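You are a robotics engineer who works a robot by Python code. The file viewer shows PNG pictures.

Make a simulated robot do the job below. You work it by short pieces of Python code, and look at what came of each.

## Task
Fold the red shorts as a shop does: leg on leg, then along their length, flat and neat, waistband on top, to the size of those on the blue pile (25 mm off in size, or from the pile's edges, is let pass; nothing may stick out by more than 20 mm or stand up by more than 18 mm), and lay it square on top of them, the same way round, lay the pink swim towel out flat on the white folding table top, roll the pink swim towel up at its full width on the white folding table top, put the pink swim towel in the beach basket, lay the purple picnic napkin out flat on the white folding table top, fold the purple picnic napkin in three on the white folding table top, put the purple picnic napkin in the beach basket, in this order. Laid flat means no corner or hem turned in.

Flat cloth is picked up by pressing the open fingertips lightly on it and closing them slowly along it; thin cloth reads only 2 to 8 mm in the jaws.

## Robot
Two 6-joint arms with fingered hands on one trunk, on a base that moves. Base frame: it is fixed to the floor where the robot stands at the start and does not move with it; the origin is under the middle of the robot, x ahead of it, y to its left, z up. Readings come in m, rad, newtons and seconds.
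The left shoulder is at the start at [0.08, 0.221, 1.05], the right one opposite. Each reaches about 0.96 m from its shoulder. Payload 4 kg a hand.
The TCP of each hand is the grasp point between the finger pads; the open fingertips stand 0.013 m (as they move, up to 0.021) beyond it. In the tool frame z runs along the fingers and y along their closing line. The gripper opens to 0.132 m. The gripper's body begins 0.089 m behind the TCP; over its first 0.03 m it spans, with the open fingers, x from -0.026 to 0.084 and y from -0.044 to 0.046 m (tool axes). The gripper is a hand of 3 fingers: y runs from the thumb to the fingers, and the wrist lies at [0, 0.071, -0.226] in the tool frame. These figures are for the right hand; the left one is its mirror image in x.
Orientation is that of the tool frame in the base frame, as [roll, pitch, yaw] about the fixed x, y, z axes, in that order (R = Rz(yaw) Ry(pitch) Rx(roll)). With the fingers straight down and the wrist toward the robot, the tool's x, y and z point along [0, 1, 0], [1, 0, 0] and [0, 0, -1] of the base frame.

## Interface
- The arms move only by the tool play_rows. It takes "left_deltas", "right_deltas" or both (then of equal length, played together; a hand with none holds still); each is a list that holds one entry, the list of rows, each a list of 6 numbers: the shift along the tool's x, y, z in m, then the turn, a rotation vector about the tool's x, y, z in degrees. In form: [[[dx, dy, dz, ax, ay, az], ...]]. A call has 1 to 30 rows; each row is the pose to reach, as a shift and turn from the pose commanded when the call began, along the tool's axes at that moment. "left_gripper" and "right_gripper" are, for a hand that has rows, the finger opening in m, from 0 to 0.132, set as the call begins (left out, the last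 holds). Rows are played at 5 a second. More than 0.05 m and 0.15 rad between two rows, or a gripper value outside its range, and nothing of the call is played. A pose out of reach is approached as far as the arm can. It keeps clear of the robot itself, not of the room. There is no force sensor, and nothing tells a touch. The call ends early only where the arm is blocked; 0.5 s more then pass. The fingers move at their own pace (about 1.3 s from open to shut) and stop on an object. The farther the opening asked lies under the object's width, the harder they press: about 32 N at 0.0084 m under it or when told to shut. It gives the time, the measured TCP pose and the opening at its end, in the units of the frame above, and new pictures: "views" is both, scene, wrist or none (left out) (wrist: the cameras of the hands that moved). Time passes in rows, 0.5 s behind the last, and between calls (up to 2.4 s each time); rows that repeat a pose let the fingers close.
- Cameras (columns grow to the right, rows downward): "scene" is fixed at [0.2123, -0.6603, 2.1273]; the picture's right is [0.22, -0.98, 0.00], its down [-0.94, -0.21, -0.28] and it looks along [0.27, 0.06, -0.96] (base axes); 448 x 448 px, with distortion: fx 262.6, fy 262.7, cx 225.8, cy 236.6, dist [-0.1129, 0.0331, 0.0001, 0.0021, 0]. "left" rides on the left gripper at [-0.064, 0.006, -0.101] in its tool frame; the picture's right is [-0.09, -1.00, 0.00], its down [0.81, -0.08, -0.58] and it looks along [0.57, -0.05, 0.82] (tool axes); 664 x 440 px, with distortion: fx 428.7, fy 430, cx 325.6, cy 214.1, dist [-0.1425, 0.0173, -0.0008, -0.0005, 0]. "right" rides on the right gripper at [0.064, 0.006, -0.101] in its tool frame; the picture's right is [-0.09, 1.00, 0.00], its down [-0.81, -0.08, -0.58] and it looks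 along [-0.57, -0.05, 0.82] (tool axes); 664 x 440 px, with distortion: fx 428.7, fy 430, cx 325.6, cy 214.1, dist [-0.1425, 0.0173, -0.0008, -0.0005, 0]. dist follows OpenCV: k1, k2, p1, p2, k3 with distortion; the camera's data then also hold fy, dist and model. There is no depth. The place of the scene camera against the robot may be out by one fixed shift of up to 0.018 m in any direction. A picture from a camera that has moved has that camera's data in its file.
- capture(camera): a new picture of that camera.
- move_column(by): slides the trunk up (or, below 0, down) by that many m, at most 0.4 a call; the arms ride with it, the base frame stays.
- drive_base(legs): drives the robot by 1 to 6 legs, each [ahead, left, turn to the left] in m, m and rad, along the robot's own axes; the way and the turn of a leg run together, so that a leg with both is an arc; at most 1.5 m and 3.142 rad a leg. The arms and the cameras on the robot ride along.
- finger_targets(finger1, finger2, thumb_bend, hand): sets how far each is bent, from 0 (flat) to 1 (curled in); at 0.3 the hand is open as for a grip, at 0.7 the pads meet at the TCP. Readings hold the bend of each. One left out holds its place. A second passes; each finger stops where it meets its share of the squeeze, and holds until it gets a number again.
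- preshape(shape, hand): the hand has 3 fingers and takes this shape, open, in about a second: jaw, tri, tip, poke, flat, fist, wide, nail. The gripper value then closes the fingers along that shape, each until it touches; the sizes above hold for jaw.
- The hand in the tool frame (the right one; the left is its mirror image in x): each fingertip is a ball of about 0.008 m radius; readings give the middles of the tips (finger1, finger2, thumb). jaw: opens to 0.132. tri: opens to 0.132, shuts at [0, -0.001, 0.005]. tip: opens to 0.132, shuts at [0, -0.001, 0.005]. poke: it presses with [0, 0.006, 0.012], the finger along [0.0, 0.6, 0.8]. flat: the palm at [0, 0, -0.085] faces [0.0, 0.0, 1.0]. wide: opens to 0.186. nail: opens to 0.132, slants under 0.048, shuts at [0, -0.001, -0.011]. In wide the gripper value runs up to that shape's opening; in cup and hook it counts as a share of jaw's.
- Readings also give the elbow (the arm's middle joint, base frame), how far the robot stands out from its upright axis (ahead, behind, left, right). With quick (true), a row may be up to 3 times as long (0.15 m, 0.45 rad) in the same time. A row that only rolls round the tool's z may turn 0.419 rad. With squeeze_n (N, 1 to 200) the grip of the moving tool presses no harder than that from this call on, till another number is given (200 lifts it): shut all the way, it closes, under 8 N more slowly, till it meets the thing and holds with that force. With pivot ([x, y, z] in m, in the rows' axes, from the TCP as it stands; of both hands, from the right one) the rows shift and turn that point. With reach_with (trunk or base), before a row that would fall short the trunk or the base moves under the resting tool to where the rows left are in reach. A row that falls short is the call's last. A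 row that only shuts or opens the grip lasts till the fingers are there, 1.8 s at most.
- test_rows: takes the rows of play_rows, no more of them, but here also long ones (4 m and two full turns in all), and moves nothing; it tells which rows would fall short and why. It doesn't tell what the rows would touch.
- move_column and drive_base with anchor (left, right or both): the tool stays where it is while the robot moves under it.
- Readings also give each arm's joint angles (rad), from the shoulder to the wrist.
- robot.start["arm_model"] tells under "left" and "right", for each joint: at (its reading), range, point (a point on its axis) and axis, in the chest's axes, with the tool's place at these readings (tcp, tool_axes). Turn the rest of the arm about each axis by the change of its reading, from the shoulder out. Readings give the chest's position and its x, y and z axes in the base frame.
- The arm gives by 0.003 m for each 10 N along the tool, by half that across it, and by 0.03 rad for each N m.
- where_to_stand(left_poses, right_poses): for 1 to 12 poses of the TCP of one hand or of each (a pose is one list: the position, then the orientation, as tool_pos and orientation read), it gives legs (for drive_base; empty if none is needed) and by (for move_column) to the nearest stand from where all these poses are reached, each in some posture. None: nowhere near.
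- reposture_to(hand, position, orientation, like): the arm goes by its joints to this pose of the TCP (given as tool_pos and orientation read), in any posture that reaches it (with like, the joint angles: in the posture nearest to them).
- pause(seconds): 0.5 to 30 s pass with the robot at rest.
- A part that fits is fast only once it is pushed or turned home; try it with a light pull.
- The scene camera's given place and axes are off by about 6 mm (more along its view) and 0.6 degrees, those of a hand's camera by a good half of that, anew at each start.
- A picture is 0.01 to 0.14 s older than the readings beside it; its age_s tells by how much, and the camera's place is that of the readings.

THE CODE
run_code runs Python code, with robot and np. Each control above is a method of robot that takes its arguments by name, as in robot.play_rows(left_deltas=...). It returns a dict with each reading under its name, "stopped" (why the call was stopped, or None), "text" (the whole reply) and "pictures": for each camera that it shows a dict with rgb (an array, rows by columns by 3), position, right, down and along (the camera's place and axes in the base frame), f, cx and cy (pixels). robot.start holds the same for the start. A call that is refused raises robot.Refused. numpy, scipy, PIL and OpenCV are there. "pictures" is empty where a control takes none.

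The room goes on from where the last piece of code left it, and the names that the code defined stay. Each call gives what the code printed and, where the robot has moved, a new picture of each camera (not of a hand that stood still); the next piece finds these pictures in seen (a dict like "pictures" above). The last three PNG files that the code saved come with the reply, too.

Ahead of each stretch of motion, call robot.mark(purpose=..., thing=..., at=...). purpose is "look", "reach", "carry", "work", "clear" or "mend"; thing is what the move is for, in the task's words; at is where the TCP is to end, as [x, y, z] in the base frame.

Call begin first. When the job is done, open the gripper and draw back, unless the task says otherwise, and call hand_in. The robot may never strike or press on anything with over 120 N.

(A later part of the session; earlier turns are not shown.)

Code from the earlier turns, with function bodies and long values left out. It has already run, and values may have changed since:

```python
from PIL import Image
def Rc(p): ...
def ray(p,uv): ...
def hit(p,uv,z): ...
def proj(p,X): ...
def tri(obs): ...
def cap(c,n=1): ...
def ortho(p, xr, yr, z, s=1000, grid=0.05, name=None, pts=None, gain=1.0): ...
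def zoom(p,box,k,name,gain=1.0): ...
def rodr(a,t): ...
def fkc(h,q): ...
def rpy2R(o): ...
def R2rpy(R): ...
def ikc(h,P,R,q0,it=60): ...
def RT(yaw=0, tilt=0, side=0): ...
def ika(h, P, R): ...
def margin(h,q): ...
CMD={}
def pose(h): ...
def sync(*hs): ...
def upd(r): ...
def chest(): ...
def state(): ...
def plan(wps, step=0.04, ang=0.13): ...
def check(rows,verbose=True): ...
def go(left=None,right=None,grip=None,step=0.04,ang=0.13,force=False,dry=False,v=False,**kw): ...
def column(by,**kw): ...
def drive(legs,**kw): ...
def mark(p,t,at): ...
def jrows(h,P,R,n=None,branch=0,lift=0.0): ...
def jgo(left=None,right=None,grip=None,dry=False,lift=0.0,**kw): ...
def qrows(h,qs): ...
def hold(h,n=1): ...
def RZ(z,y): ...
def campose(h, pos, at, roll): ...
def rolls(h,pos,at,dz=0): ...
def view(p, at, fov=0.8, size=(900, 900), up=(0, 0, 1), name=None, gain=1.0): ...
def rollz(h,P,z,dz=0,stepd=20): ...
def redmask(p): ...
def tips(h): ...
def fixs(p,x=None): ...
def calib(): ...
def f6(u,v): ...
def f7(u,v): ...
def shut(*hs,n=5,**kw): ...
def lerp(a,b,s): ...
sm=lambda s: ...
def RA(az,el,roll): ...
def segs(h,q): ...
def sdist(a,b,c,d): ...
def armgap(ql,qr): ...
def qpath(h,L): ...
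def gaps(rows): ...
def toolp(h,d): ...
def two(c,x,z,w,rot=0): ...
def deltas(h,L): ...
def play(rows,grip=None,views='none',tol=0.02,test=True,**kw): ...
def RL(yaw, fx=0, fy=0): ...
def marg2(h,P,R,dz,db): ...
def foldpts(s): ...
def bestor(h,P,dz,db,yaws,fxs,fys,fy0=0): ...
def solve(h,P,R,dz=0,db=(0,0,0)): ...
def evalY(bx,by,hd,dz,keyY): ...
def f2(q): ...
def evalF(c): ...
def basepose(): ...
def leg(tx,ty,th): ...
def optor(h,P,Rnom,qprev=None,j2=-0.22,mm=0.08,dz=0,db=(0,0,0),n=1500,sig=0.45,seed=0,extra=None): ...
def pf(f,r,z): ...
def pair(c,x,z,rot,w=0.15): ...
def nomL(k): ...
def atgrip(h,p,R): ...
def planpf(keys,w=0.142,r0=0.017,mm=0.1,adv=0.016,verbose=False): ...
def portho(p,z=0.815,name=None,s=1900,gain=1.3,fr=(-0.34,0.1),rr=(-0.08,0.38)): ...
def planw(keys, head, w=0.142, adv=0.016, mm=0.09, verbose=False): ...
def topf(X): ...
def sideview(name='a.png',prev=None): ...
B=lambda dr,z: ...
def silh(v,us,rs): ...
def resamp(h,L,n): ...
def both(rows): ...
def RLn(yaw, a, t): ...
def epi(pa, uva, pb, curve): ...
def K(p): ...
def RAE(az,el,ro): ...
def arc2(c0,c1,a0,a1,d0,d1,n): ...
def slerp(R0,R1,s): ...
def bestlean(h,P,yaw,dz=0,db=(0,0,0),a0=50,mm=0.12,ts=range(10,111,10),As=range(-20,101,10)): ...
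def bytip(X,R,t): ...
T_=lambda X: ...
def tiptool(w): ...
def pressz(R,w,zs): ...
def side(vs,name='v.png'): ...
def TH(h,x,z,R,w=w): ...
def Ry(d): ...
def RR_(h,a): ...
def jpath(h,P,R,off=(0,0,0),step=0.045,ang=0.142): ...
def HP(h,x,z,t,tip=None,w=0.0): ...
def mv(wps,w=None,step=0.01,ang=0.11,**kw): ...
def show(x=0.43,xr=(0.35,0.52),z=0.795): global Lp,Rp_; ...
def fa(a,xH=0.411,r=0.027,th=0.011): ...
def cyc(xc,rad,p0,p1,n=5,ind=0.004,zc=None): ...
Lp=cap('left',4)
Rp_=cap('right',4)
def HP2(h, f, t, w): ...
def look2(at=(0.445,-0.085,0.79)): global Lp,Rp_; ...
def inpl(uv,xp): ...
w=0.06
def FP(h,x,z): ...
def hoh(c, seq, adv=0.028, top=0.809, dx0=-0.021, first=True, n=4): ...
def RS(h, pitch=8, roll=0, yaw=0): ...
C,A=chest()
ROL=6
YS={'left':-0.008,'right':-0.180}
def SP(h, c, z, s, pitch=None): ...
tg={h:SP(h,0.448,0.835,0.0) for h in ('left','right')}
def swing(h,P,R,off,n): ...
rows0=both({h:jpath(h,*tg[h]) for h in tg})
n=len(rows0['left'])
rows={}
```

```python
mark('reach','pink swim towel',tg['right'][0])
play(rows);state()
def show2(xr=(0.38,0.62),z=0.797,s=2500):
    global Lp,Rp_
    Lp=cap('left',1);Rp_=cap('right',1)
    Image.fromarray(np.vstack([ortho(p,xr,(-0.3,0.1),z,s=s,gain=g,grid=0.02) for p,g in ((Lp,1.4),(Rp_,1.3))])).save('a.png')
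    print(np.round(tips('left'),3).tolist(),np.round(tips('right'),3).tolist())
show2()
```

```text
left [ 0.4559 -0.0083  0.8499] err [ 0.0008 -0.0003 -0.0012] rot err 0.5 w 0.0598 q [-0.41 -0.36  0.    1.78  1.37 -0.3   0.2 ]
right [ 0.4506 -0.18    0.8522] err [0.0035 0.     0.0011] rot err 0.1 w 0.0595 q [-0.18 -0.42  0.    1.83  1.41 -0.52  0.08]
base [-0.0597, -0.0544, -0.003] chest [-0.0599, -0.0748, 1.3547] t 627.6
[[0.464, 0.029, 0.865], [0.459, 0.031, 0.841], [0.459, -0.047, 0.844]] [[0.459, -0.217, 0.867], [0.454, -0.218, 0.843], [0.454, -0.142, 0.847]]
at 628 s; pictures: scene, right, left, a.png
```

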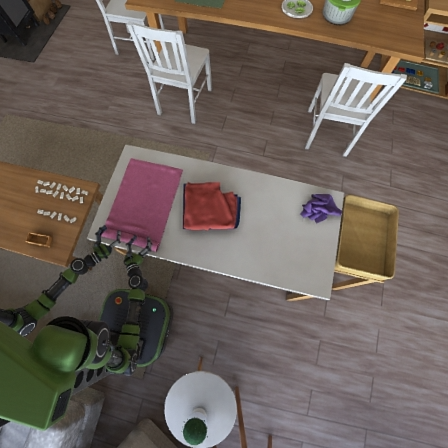

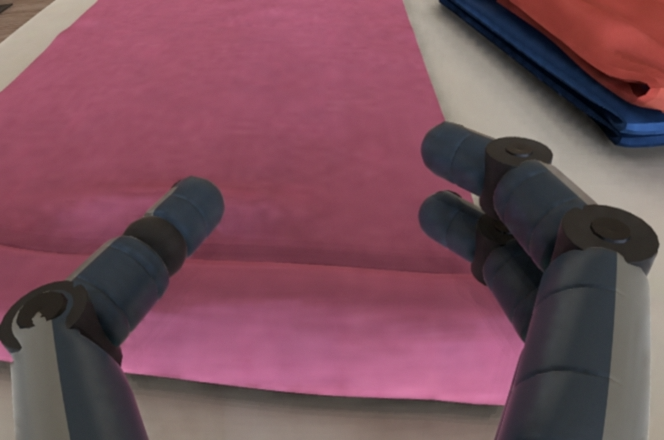

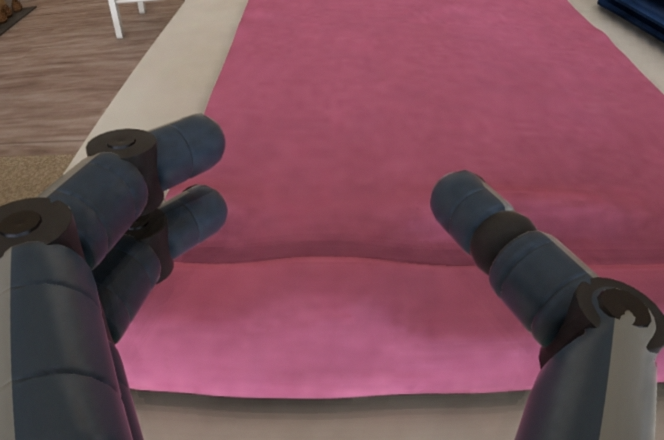

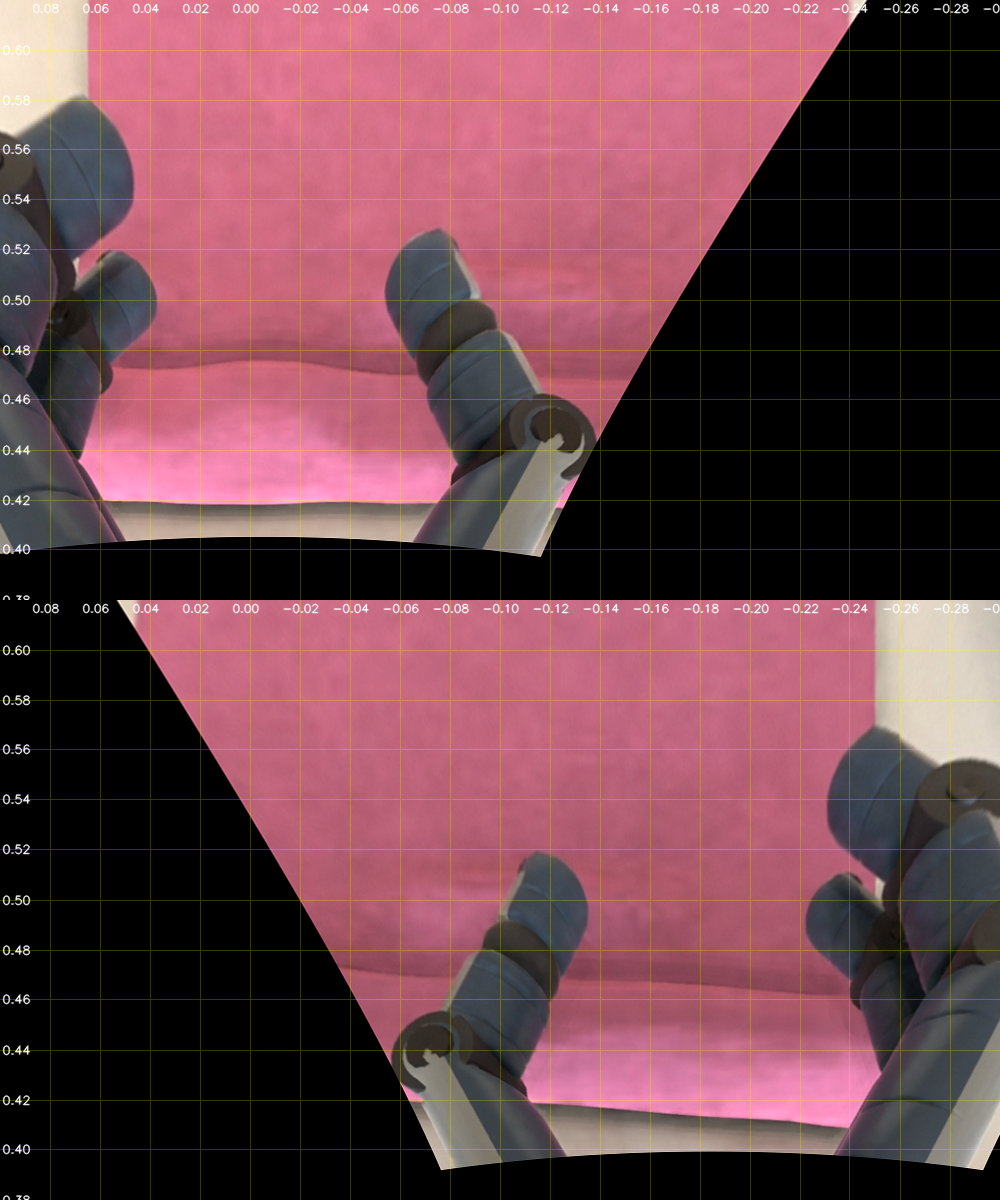

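```python
DZ={'left':0.001,'right':-0.001};DX={'left':0.004,'right':-0.007}
def mvs(wps,step=0.012,hs=('left','right'),**kw):
    rows=plan({h:[SP(h,*a) for a in wps] for h in hs},step,0.1)
    assert check(rows,False);g=gaps(rows).min();assert g>0.02,g
    return play(rows,**kw)
mark('work','pink swim towel',SP('right',0.51,0.806,0.062)[0])
mvs([(0.446,0.806,-0.002),(0.446,0.797,-0.002)],step=[0.02,0.006])
mvs([(0.478,0.801,0.03)],step=0.01)
show2()
```

```text
[[0.523, 0.03, 0.826], [0.518, 0.033, 0.802], [0.518, -0.045, 0.805]] [[0.513, -0.217, 0.824], [0.509, -0.219, 0.8], [0.508, -0.142, 0.804]]
at 632 s; pictures: scene, right, left, a.png
```

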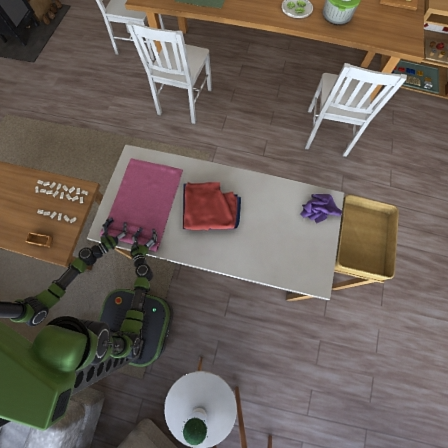

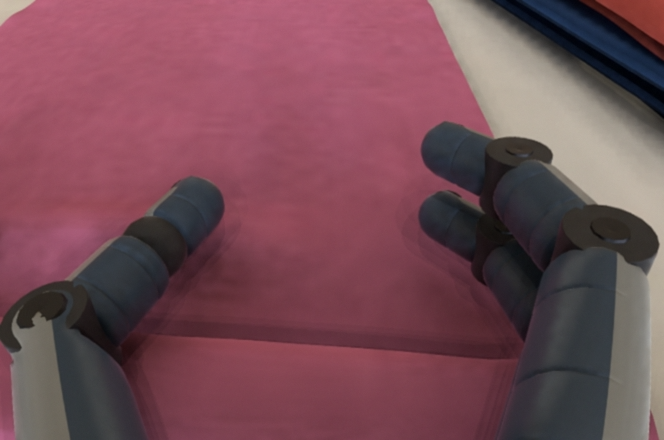

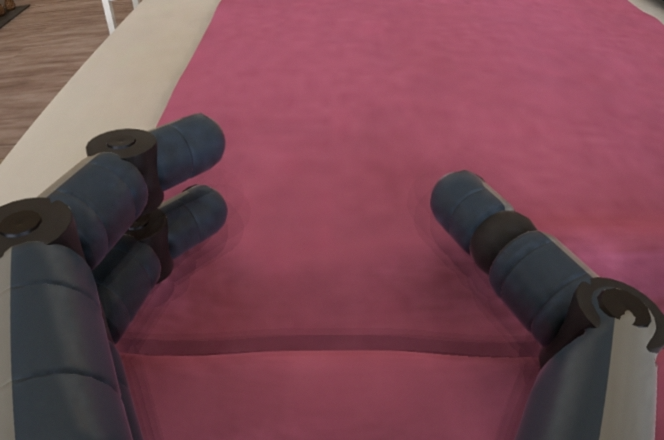

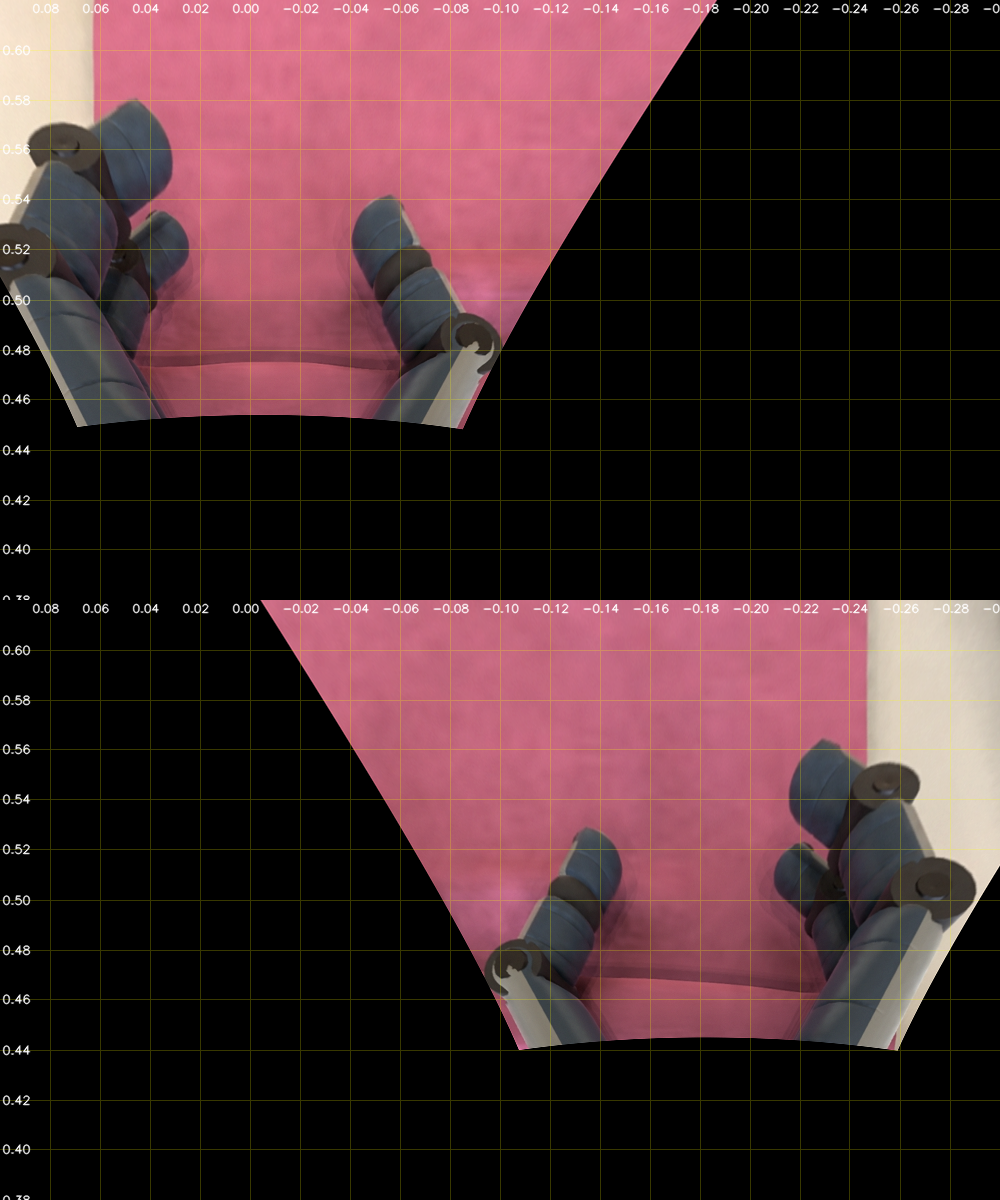

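```python
PIT=9
def TP(h,x,z,pitch=None):
    # x,z of the lowest fingertip's middle
    R=RS(h,PIT if pitch is None else pitch,ROL);sg=1 if h=='right' else -1
    v=R@np.array([-sg*0.012,w/2+0.008,0.007]);P=np.array([x+DX[h],0,z+DZ[h]])-v;P[1]=YS[h]
    return (P,R)
def mvt(wps,step=0.012,hs=('left','right'),**kw):
    rows=plan({h:[TP(h,*a) for a in wps] for h in hs},step,0.1)
    assert check(rows,False);g=gaps(rows).min();assert g>0.02,g
    return play(rows,**kw)
ROL=8;DZ={'left':0.001,'right':0.0}
mvt([(0.505,0.82),(0.44,0.82),(0.436,0.801)],step=[0.02,0.035,0.01])
print(tips('left').round(3).tolist(),tips('right').round(3).tolist())
mvt([(0.48,0.7995)],step=0.009)
show2()
```

```text
[[0.442, 0.029, 0.826], [0.438, 0.032, 0.802], [0.437, -0.046, 0.803]] [[0.434, -0.217, 0.826], [0.431, -0.221, 0.802], [0.429, -0.143, 0.803]]
[[0.487, 0.028, 0.825], [0.483, 0.031, 0.8], [0.482, -0.046, 0.802]] [[0.478, -0.215, 0.823], [0.474, -0.218, 0.8], [0.474, -0.141, 0.8]]
at 636 s; pictures: scene, right, left, a.png
```

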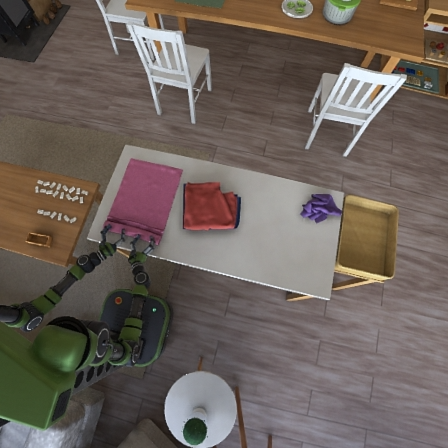

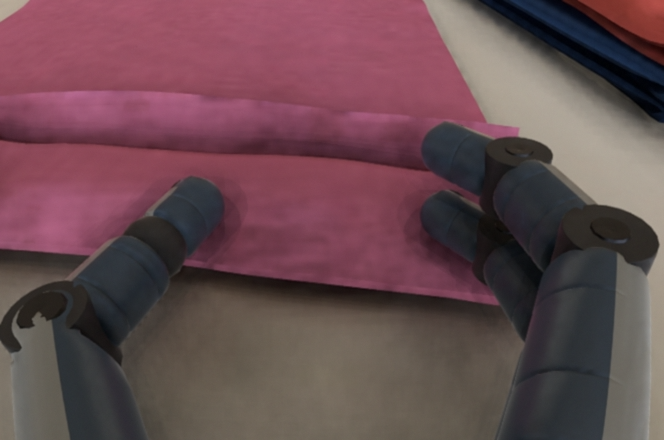

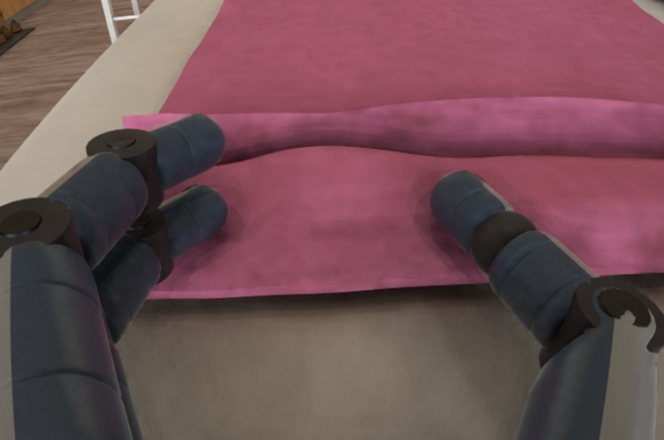

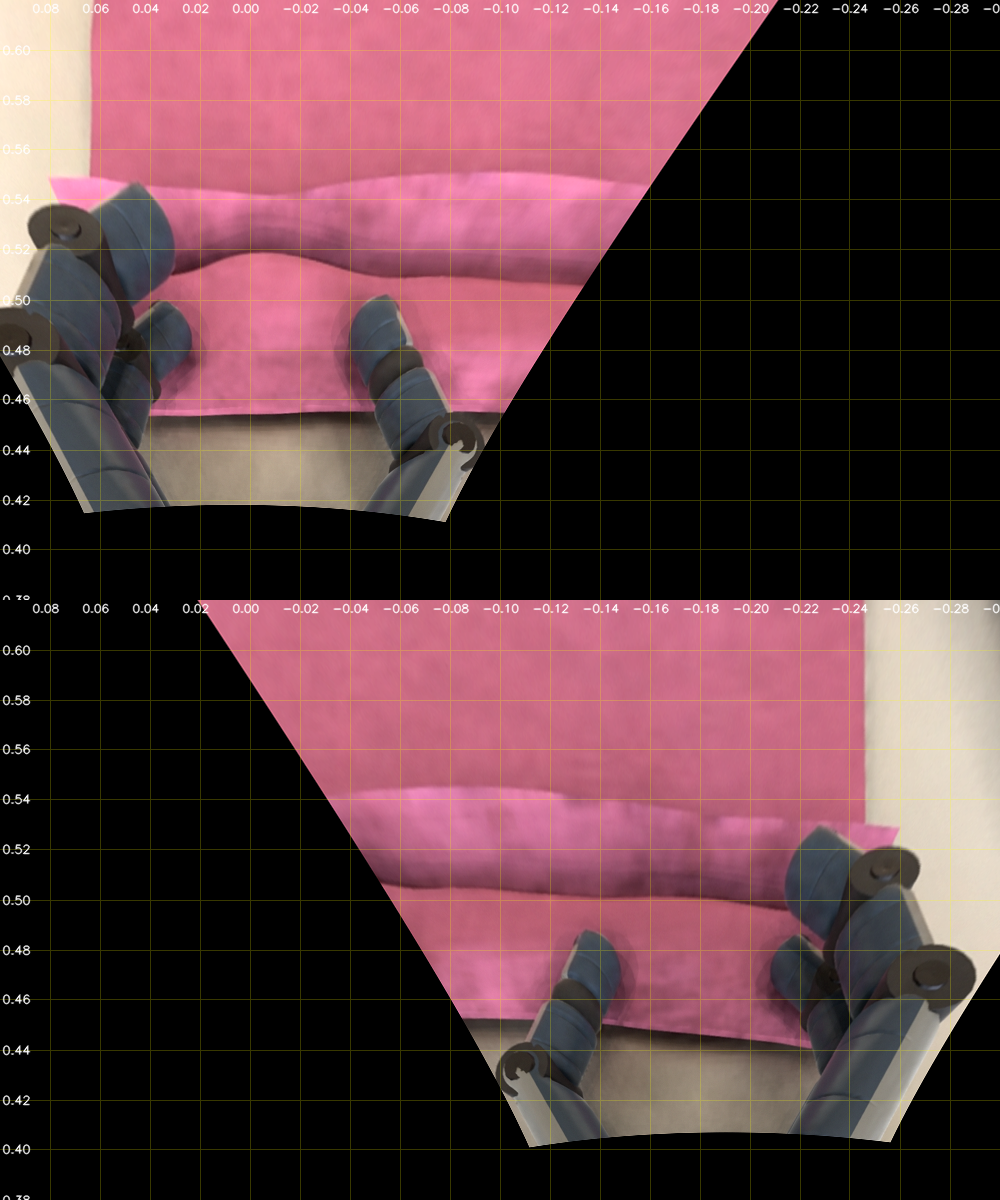

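```python
mark('mend','pink swim towel',TP('right',0.42,0.799)[0])
DX={'left':0.002,'right':-0.005}
mvt([(0.478,0.7985),(0.422,0.7985)],step=0.01)
show2(xr=(0.35,0.58))
```

```text
[[0.427, 0.027, 0.822], [0.424, 0.03, 0.797], [0.422, -0.047, 0.799]] [[0.421, -0.216, 0.823], [0.418, -0.219, 0.8], [0.417, -0.142, 0.8]]
at 638 s; pictures: scene, right, left, a.png
```

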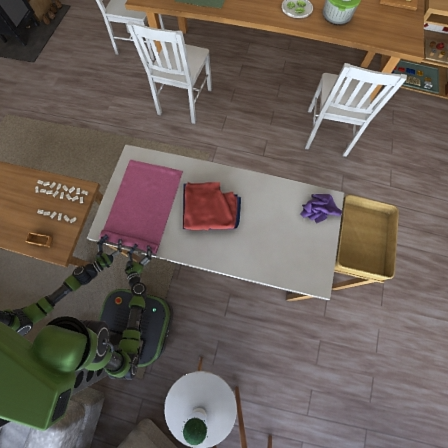

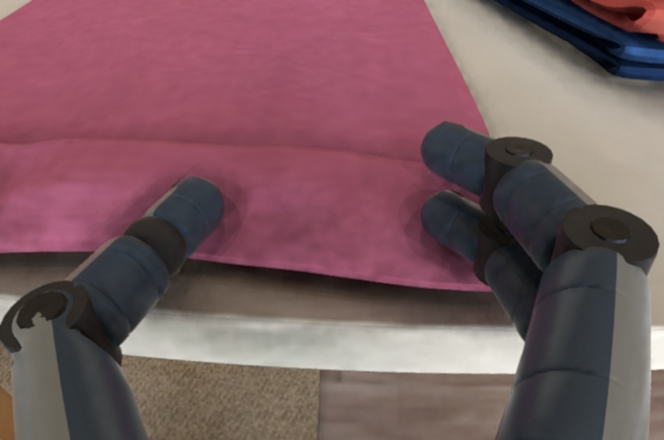

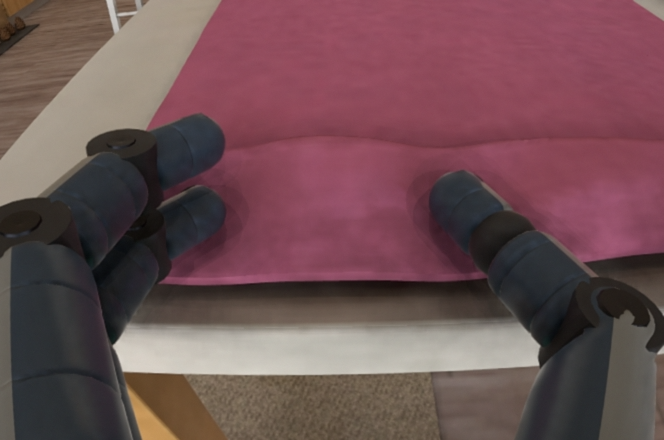

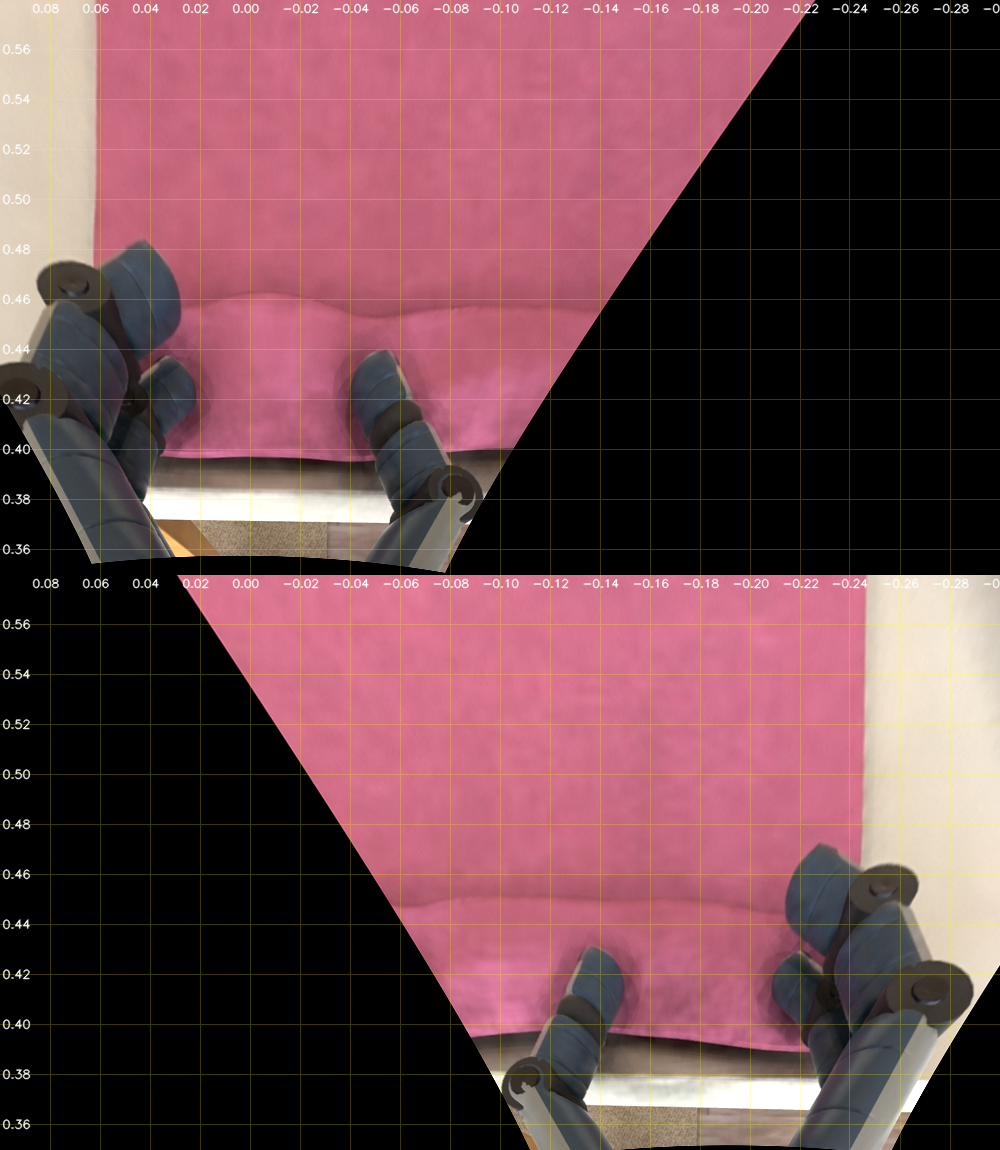

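```python
mark('work','pink swim towel',TP('right',0.375,0.775)[0])
DX={'left':0.0,'right':-0.005}
mvt([(0.396,0.7985)],step=0.01)
mvt([(0.39,0.813),(0.362,0.808),(0.355,0.785),(0.366,0.773)],step=0.02)
show2(xr=(0.33,0.50),z=0.787);side([Lp['rgb'],Rp_['rgb']],'b.png')
```

```text
chk left n 6 margin -0.18 elbowz 1.00 jump 0.38 qend [-0.65 -0.49  0.    1.64  2.86 -0.23 -1.3 ] BAD [(3, [-0.68, -0.54, 0.0, 1.74, 2.93, -0.17, -1.36]), (4, [-0.7, -0.53, 0.0, 1.7, 3.04, -0.2, -1.47])]
Traceback (most recent call last):
  File "code255", line 4, in <module>
    mvt([(0.39,0.813),(0.362,0.808),(0.355,0.785),(0.366,0.773)],step=0.02)
    ~~~^^^^^^^^^^^^^^^^^^^^^^^^^^^^^^^^^^^^^^^^^^^^^^^^^^^^^^^^^^^^^^^^^^^^
  File "code253", line 9, in mvt
    assert check(rows,False);g=gaps(rows).min();assert g>0.02,g
           ~~~~~^^^^^^^^^^^^
AssertionError
at 639 s; pictures: scene, right, left
```

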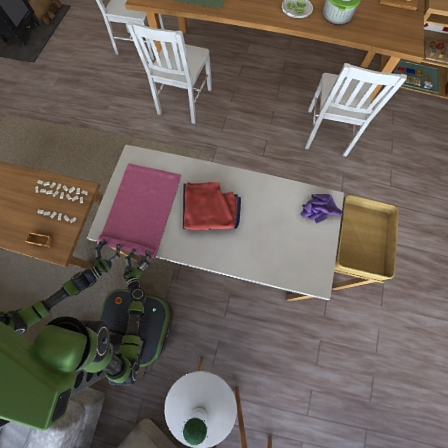

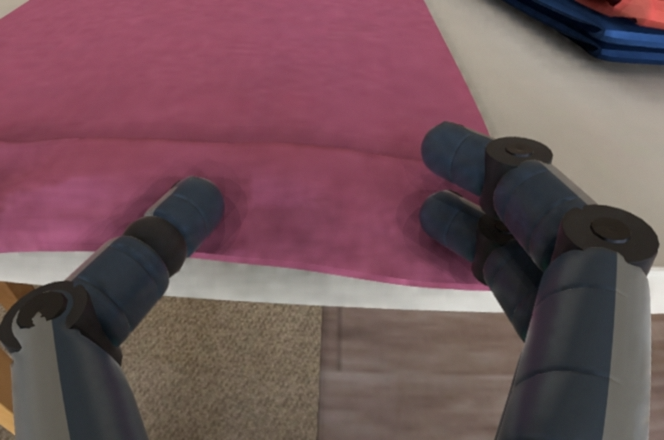

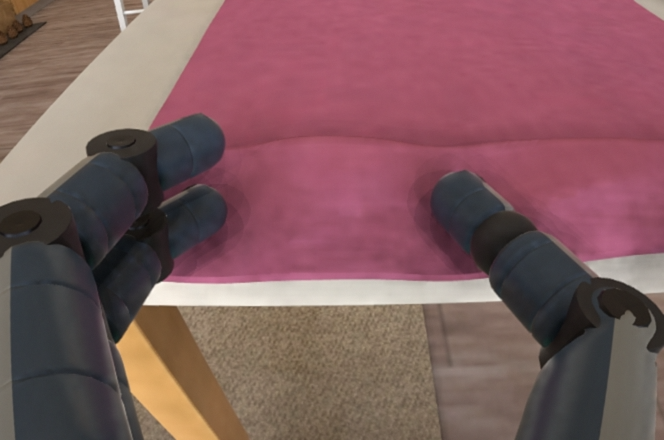

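```python
C,A=chest()
for dx,dz in ((0,-0.06),(0,-0.1),(0,-0.14),(-0.035,-0.08)):
    for h in ('left','right'):
        out=[]
        for X,Z in ((0.355,0.775),(0.36,0.81),(0.42,0.82),(0.55,0.83)):
            P,R=TP(h,X,Z);q=ika(h,A.T@(P-C-[dx,0,dz]),A.T@R)[0];out.append((q[3:].round(2).tolist(),round(float(margin(h,q)),2)))
        print(dx,dz,h,out)
```

```text
0 -0.06 left [([1.88, 2.81, -0.07, -1.24], 0.05), ([2.0, 1.09, -0.05, 0.48], 0.54), ([1.97, 1.1, -0.26, 0.45], 0.6), ([1.75, 1.08, -0.48, 0.46], 0.81)]
0 -0.06 right [([1.93, 1.77, -0.37, -0.31], 0.48), ([2.04, 1.52, -0.37, -0.04], 0.46), ([2.01, 1.3, -0.5, 0.17], 0.56), ([1.8, 1.16, -0.63, 0.34], 0.76)]
0 -0.1 left [([2.02, 0.71, -0.04, 0.87], 0.53), ([2.13, 0.38, -0.14, 1.2], 0.43), ([2.09, 0.81, -0.33, 0.75], 0.47), ([1.87, 0.91, -0.54, 0.66], 0.69)]
0 -0.1 right [([2.07, 1.51, -0.36, -0.03], 0.45), ([2.18, 1.27, -0.38, 0.23], 0.39), ([2.14, 1.12, -0.53, 0.39], 0.43), ([1.92, 1.02, -0.68, 0.51], 0.65)]
0 -0.14 left [([2.15, 0.22, -0.14, 1.35], 0.41), ([2.26, 0.23, -0.24, 1.35], 0.31), ([2.21, 0.62, -0.42, 0.95], 0.36), ([1.98, 0.78, -0.62, 0.82], 0.58)]
0 -0.14 right [([2.2, 1.25, -0.37, 0.25], 0.37), ([2.3, 1.04, -0.42, 0.48], 0.26), ([2.26, 0.96, -0.59, 0.57], 0.31), ([2.03, 0.91, -0.75, 0.66], 0.54)]
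-0.035 -0.08 left [([1.92, 1.44, -0.15, 0.11], 0.62), ([2.03, 0.96, -0.21, 0.6], 0.53), ([1.98, 0.98, -0.37, 0.57], 0.59), ([1.73, 1.01, -0.53, 0.54], 0.84)]
-0.035 -0.08 right [([1.96, 1.5, -0.44, -0.04], 0.55), ([2.07, 1.3, -0.46, 0.18], 0.49), ([2.02, 1.17, -0.56, 0.33], 0.54), ([1.78, 1.09, -0.67, 0.43], 0.79)]
at 639 s; pictures: none, as the robot has not moved
```

```python
mvt([(0.393,0.815)],step=0.02)
r=column(-0.13,anchor='both');print(r['stopped']);state()
mvt([(0.362,0.81),(0.357,0.787),(0.364,0.773)],step=0.016)
state()
show2(xr=(0.33,0.50),z=0.787)
```

```text
None
left [ 0.388  -0.0089  0.8225] err [0. 0. 0.] rot err 0.0 w 0.0605 q [-0.59 -0.57  0.    2.19  0.39 -0.27  1.18]
right [ 0.3854 -0.1794  0.8224] err [0. 0. 0.] rot err 0.0 w 0.0597 q [-0.26 -0.65  0.    2.23  1.08 -0.51  0.43]
base [-0.0597, -0.0544, -0.003] chest [-0.0605, -0.0727, 1.2246] t 645.0
left [ 0.3577 -0.0087  0.7812] err [-0.0004 -0.0007 -0.0004] rot err 0.4 w 0.0605 q [-0.69 -0.62  0.    2.09  0.2  -0.1   1.37]
right [ 0.3519 -0.18    0.7812] err [-0.0012  0.      0.0006] rot err 0.2 w 0.0597 q [-0.32 -0.71  0.    2.13  1.36 -0.39  0.13]
base [-0.0597, -0.0544, -0.003] chest [-0.0606, -0.0727, 1.2246] t 647.6
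[[0.365, 0.028, 0.798], [0.362, 0.031, 0.774], [0.362, -0.048, 0.775]] [[0.36, -0.216, 0.797], [0.356, -0.22, 0.774], [0.355, -0.142, 0.775]]
at 648 s; pictures: scene, right, left, a.png
```

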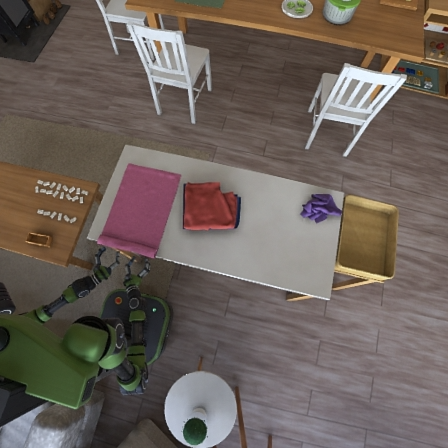

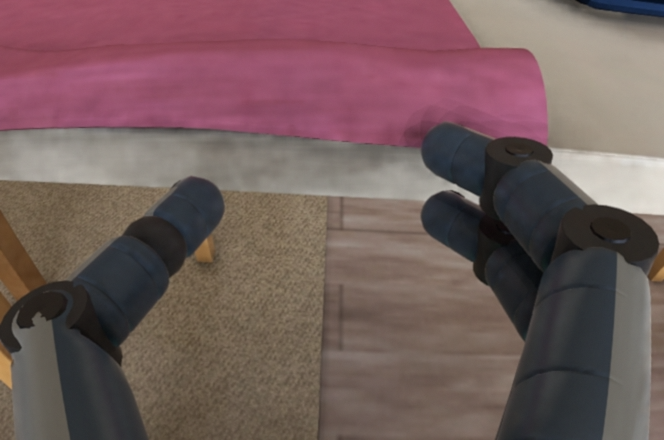

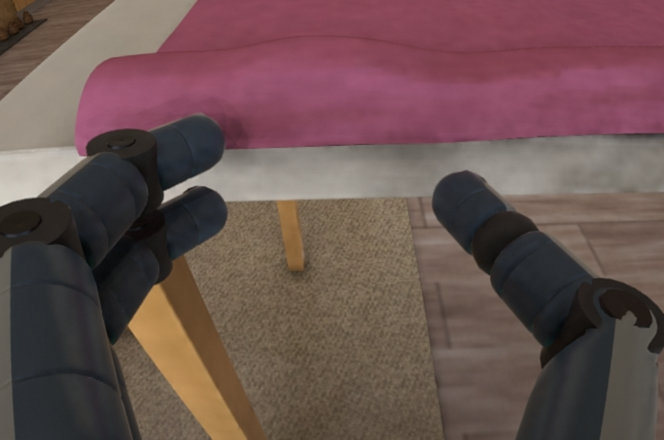

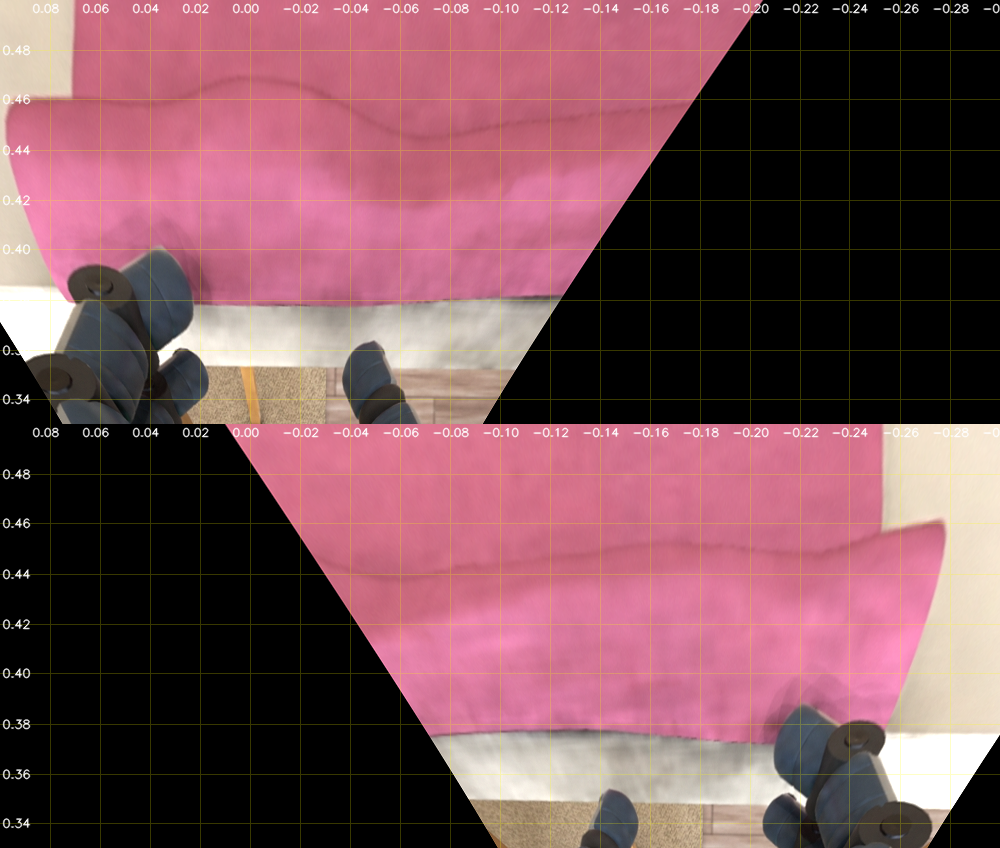

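```python
mark('work','pink swim towel',TP('right',0.46,0.815)[0])
mvt([(0.374,0.777),(0.383,0.788),(0.393,0.799),(0.408,0.808),(0.428,0.814)],step=0.008)
show2(xr=(0.37,0.54),z=0.80)
```

```text
[[0.43, 0.028, 0.84], [0.427, 0.031, 0.816], [0.426, -0.048, 0.818]] [[0.424, -0.219, 0.838], [0.42, -0.222, 0.815], [0.419, -0.144, 0.816]]
at 650 s; pictures: scene, right, left, a.png
```

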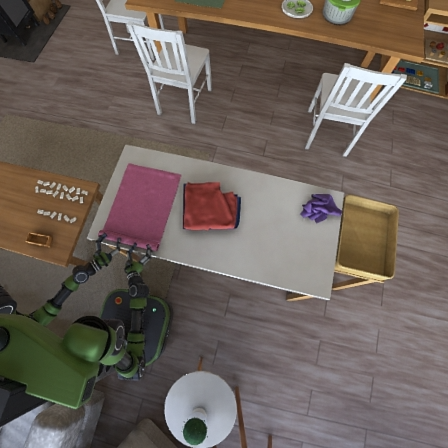

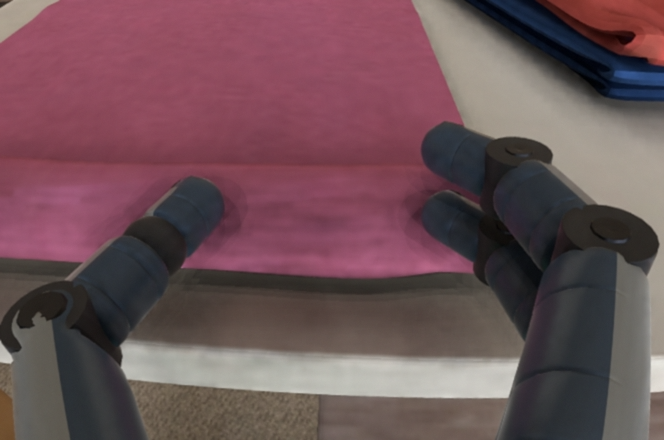

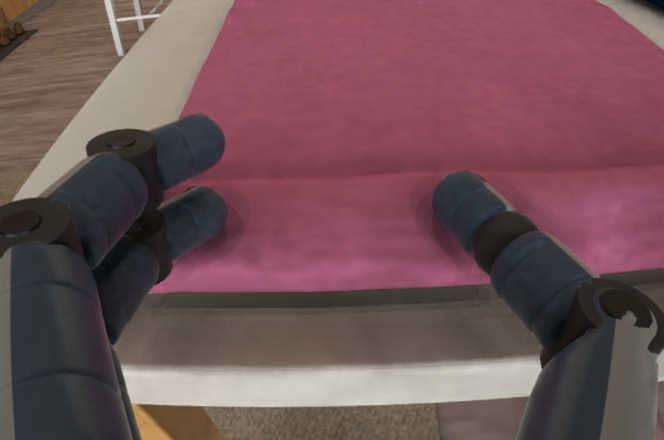

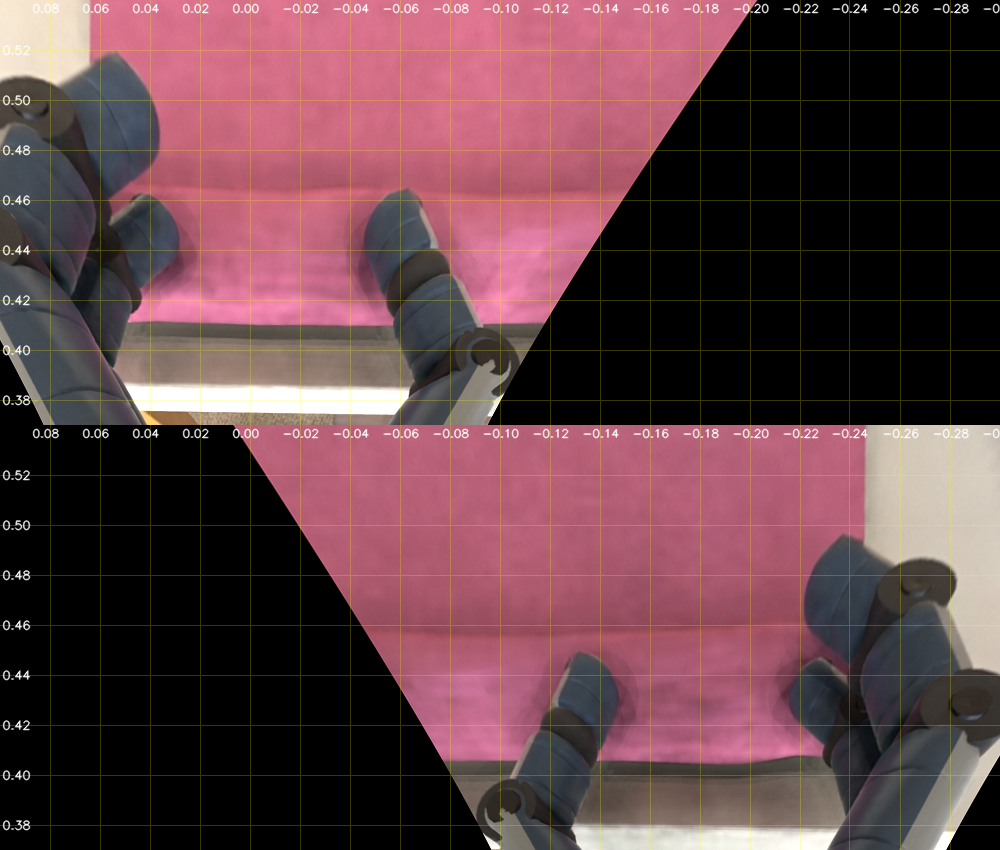

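```python
mvt([(0.445,0.813),(0.48,0.81)],step=0.008)
show2(xr=(0.39,0.56),z=0.80)
```

```text
[[0.483, 0.027, 0.836], [0.479, 0.03, 0.812], [0.478, -0.047, 0.814]] [[0.476, -0.218, 0.834], [0.473, -0.222, 0.81], [0.471, -0.144, 0.811]]
at 653 s; pictures: scene, right, left, a.png
```

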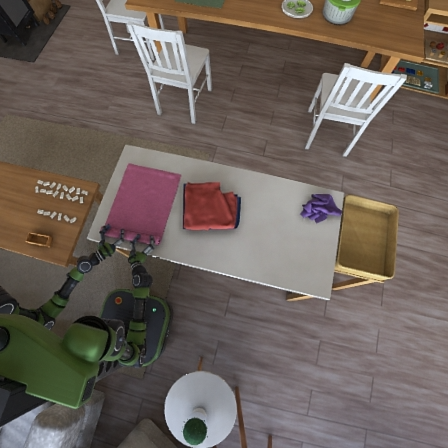

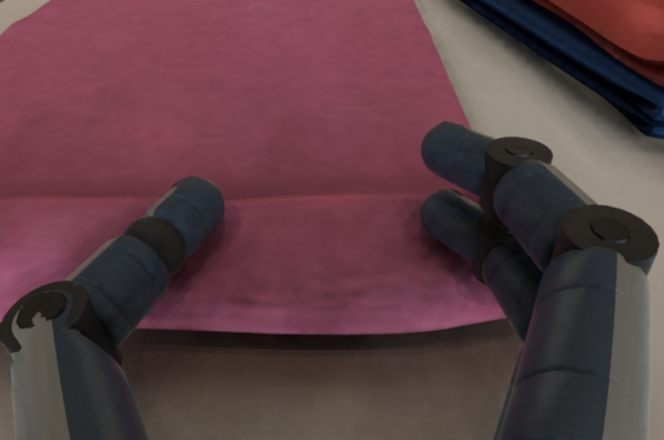

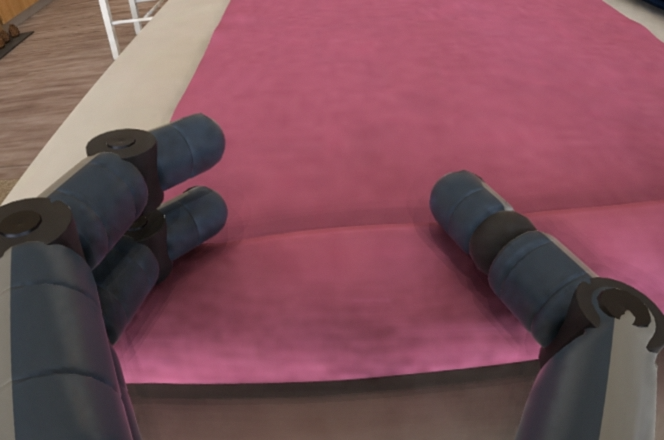

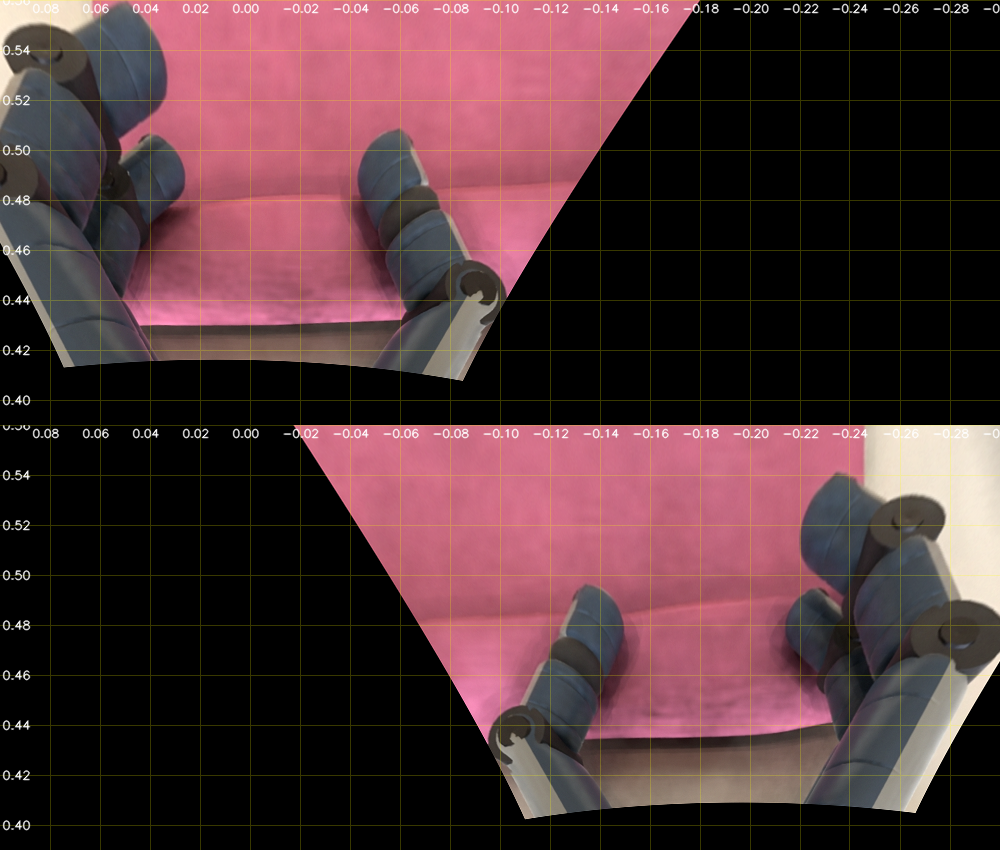

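```python
DZ={'left':-0.0018,'right':0.0005};DX={'left':0.003,'right':-0.005}
mark('work','pink swim towel',TP('right',0.57,0.805)[0])
mvt([(0.485,0.8095),(0.53,0.8065)],step=0.008)
show2(xr=(0.42,0.59),z=0.80)
```

```text
[[0.535, 0.027, 0.83], [0.532, 0.03, 0.805], [0.53, -0.048, 0.807]] [[0.526, -0.217, 0.832], [0.522, -0.221, 0.808], [0.521, -0.143, 0.81]]
at 656 s; pictures: scene, right, left, a.png
```

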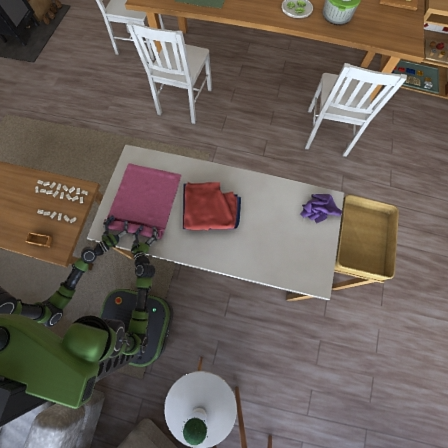

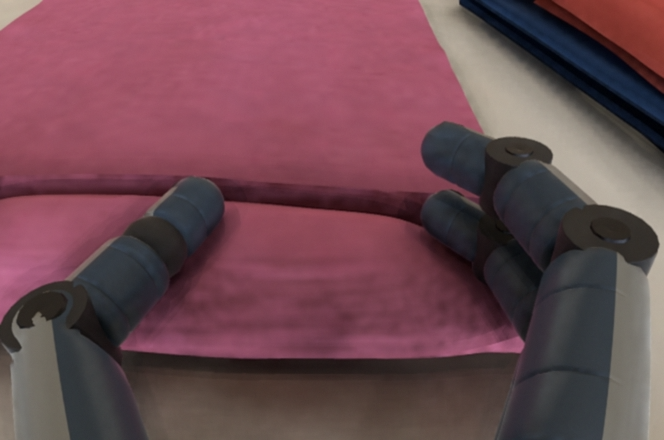

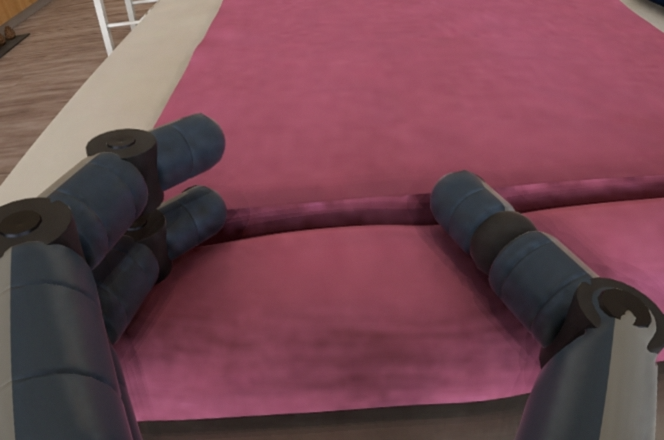

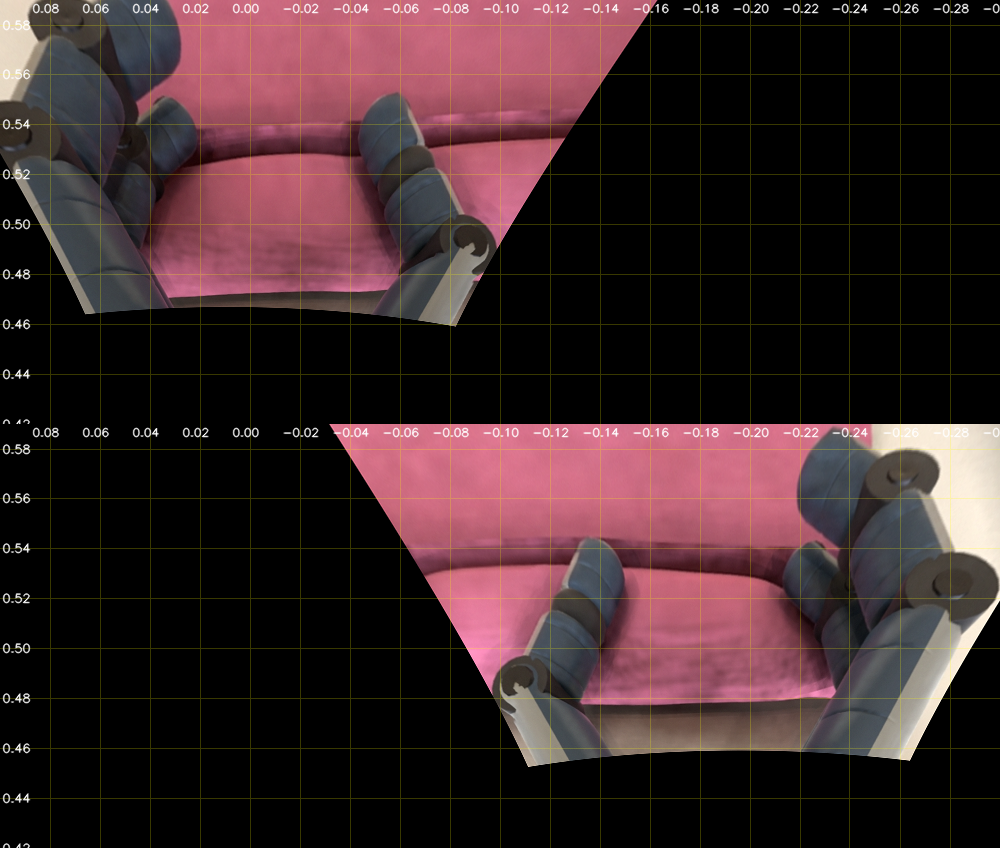

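```python
mark('mend','pink swim towel',TP('right',0.48,0.805)[0])
mvt([(0.478,0.8055)],step=0.011)
show2(xr=(0.39,0.56),z=0.80);Image.open('a.png').save('b.png');L0=Lp;R0_=Rp_
mvt([(0.47,0.83),(0.42,0.83)],step=0.025,hs=('left',))
show2(xr=(0.39,0.56),z=0.80)
```

```text
[[0.484, 0.029, 0.829], [0.481, 0.032, 0.805], [0.48, -0.046, 0.807]] [[0.475, -0.217, 0.83], [0.471, -0.22, 0.806], [0.47, -0.142, 0.808]]
[[0.426, 0.03, 0.852], [0.422, 0.033, 0.828], [0.421, -0.044, 0.83]] [[0.475, -0.217, 0.83], [0.473, -0.22, 0.806], [0.47, -0.143, 0.808]]
at 659 s; pictures: scene, right, left, b.png, a.png
```

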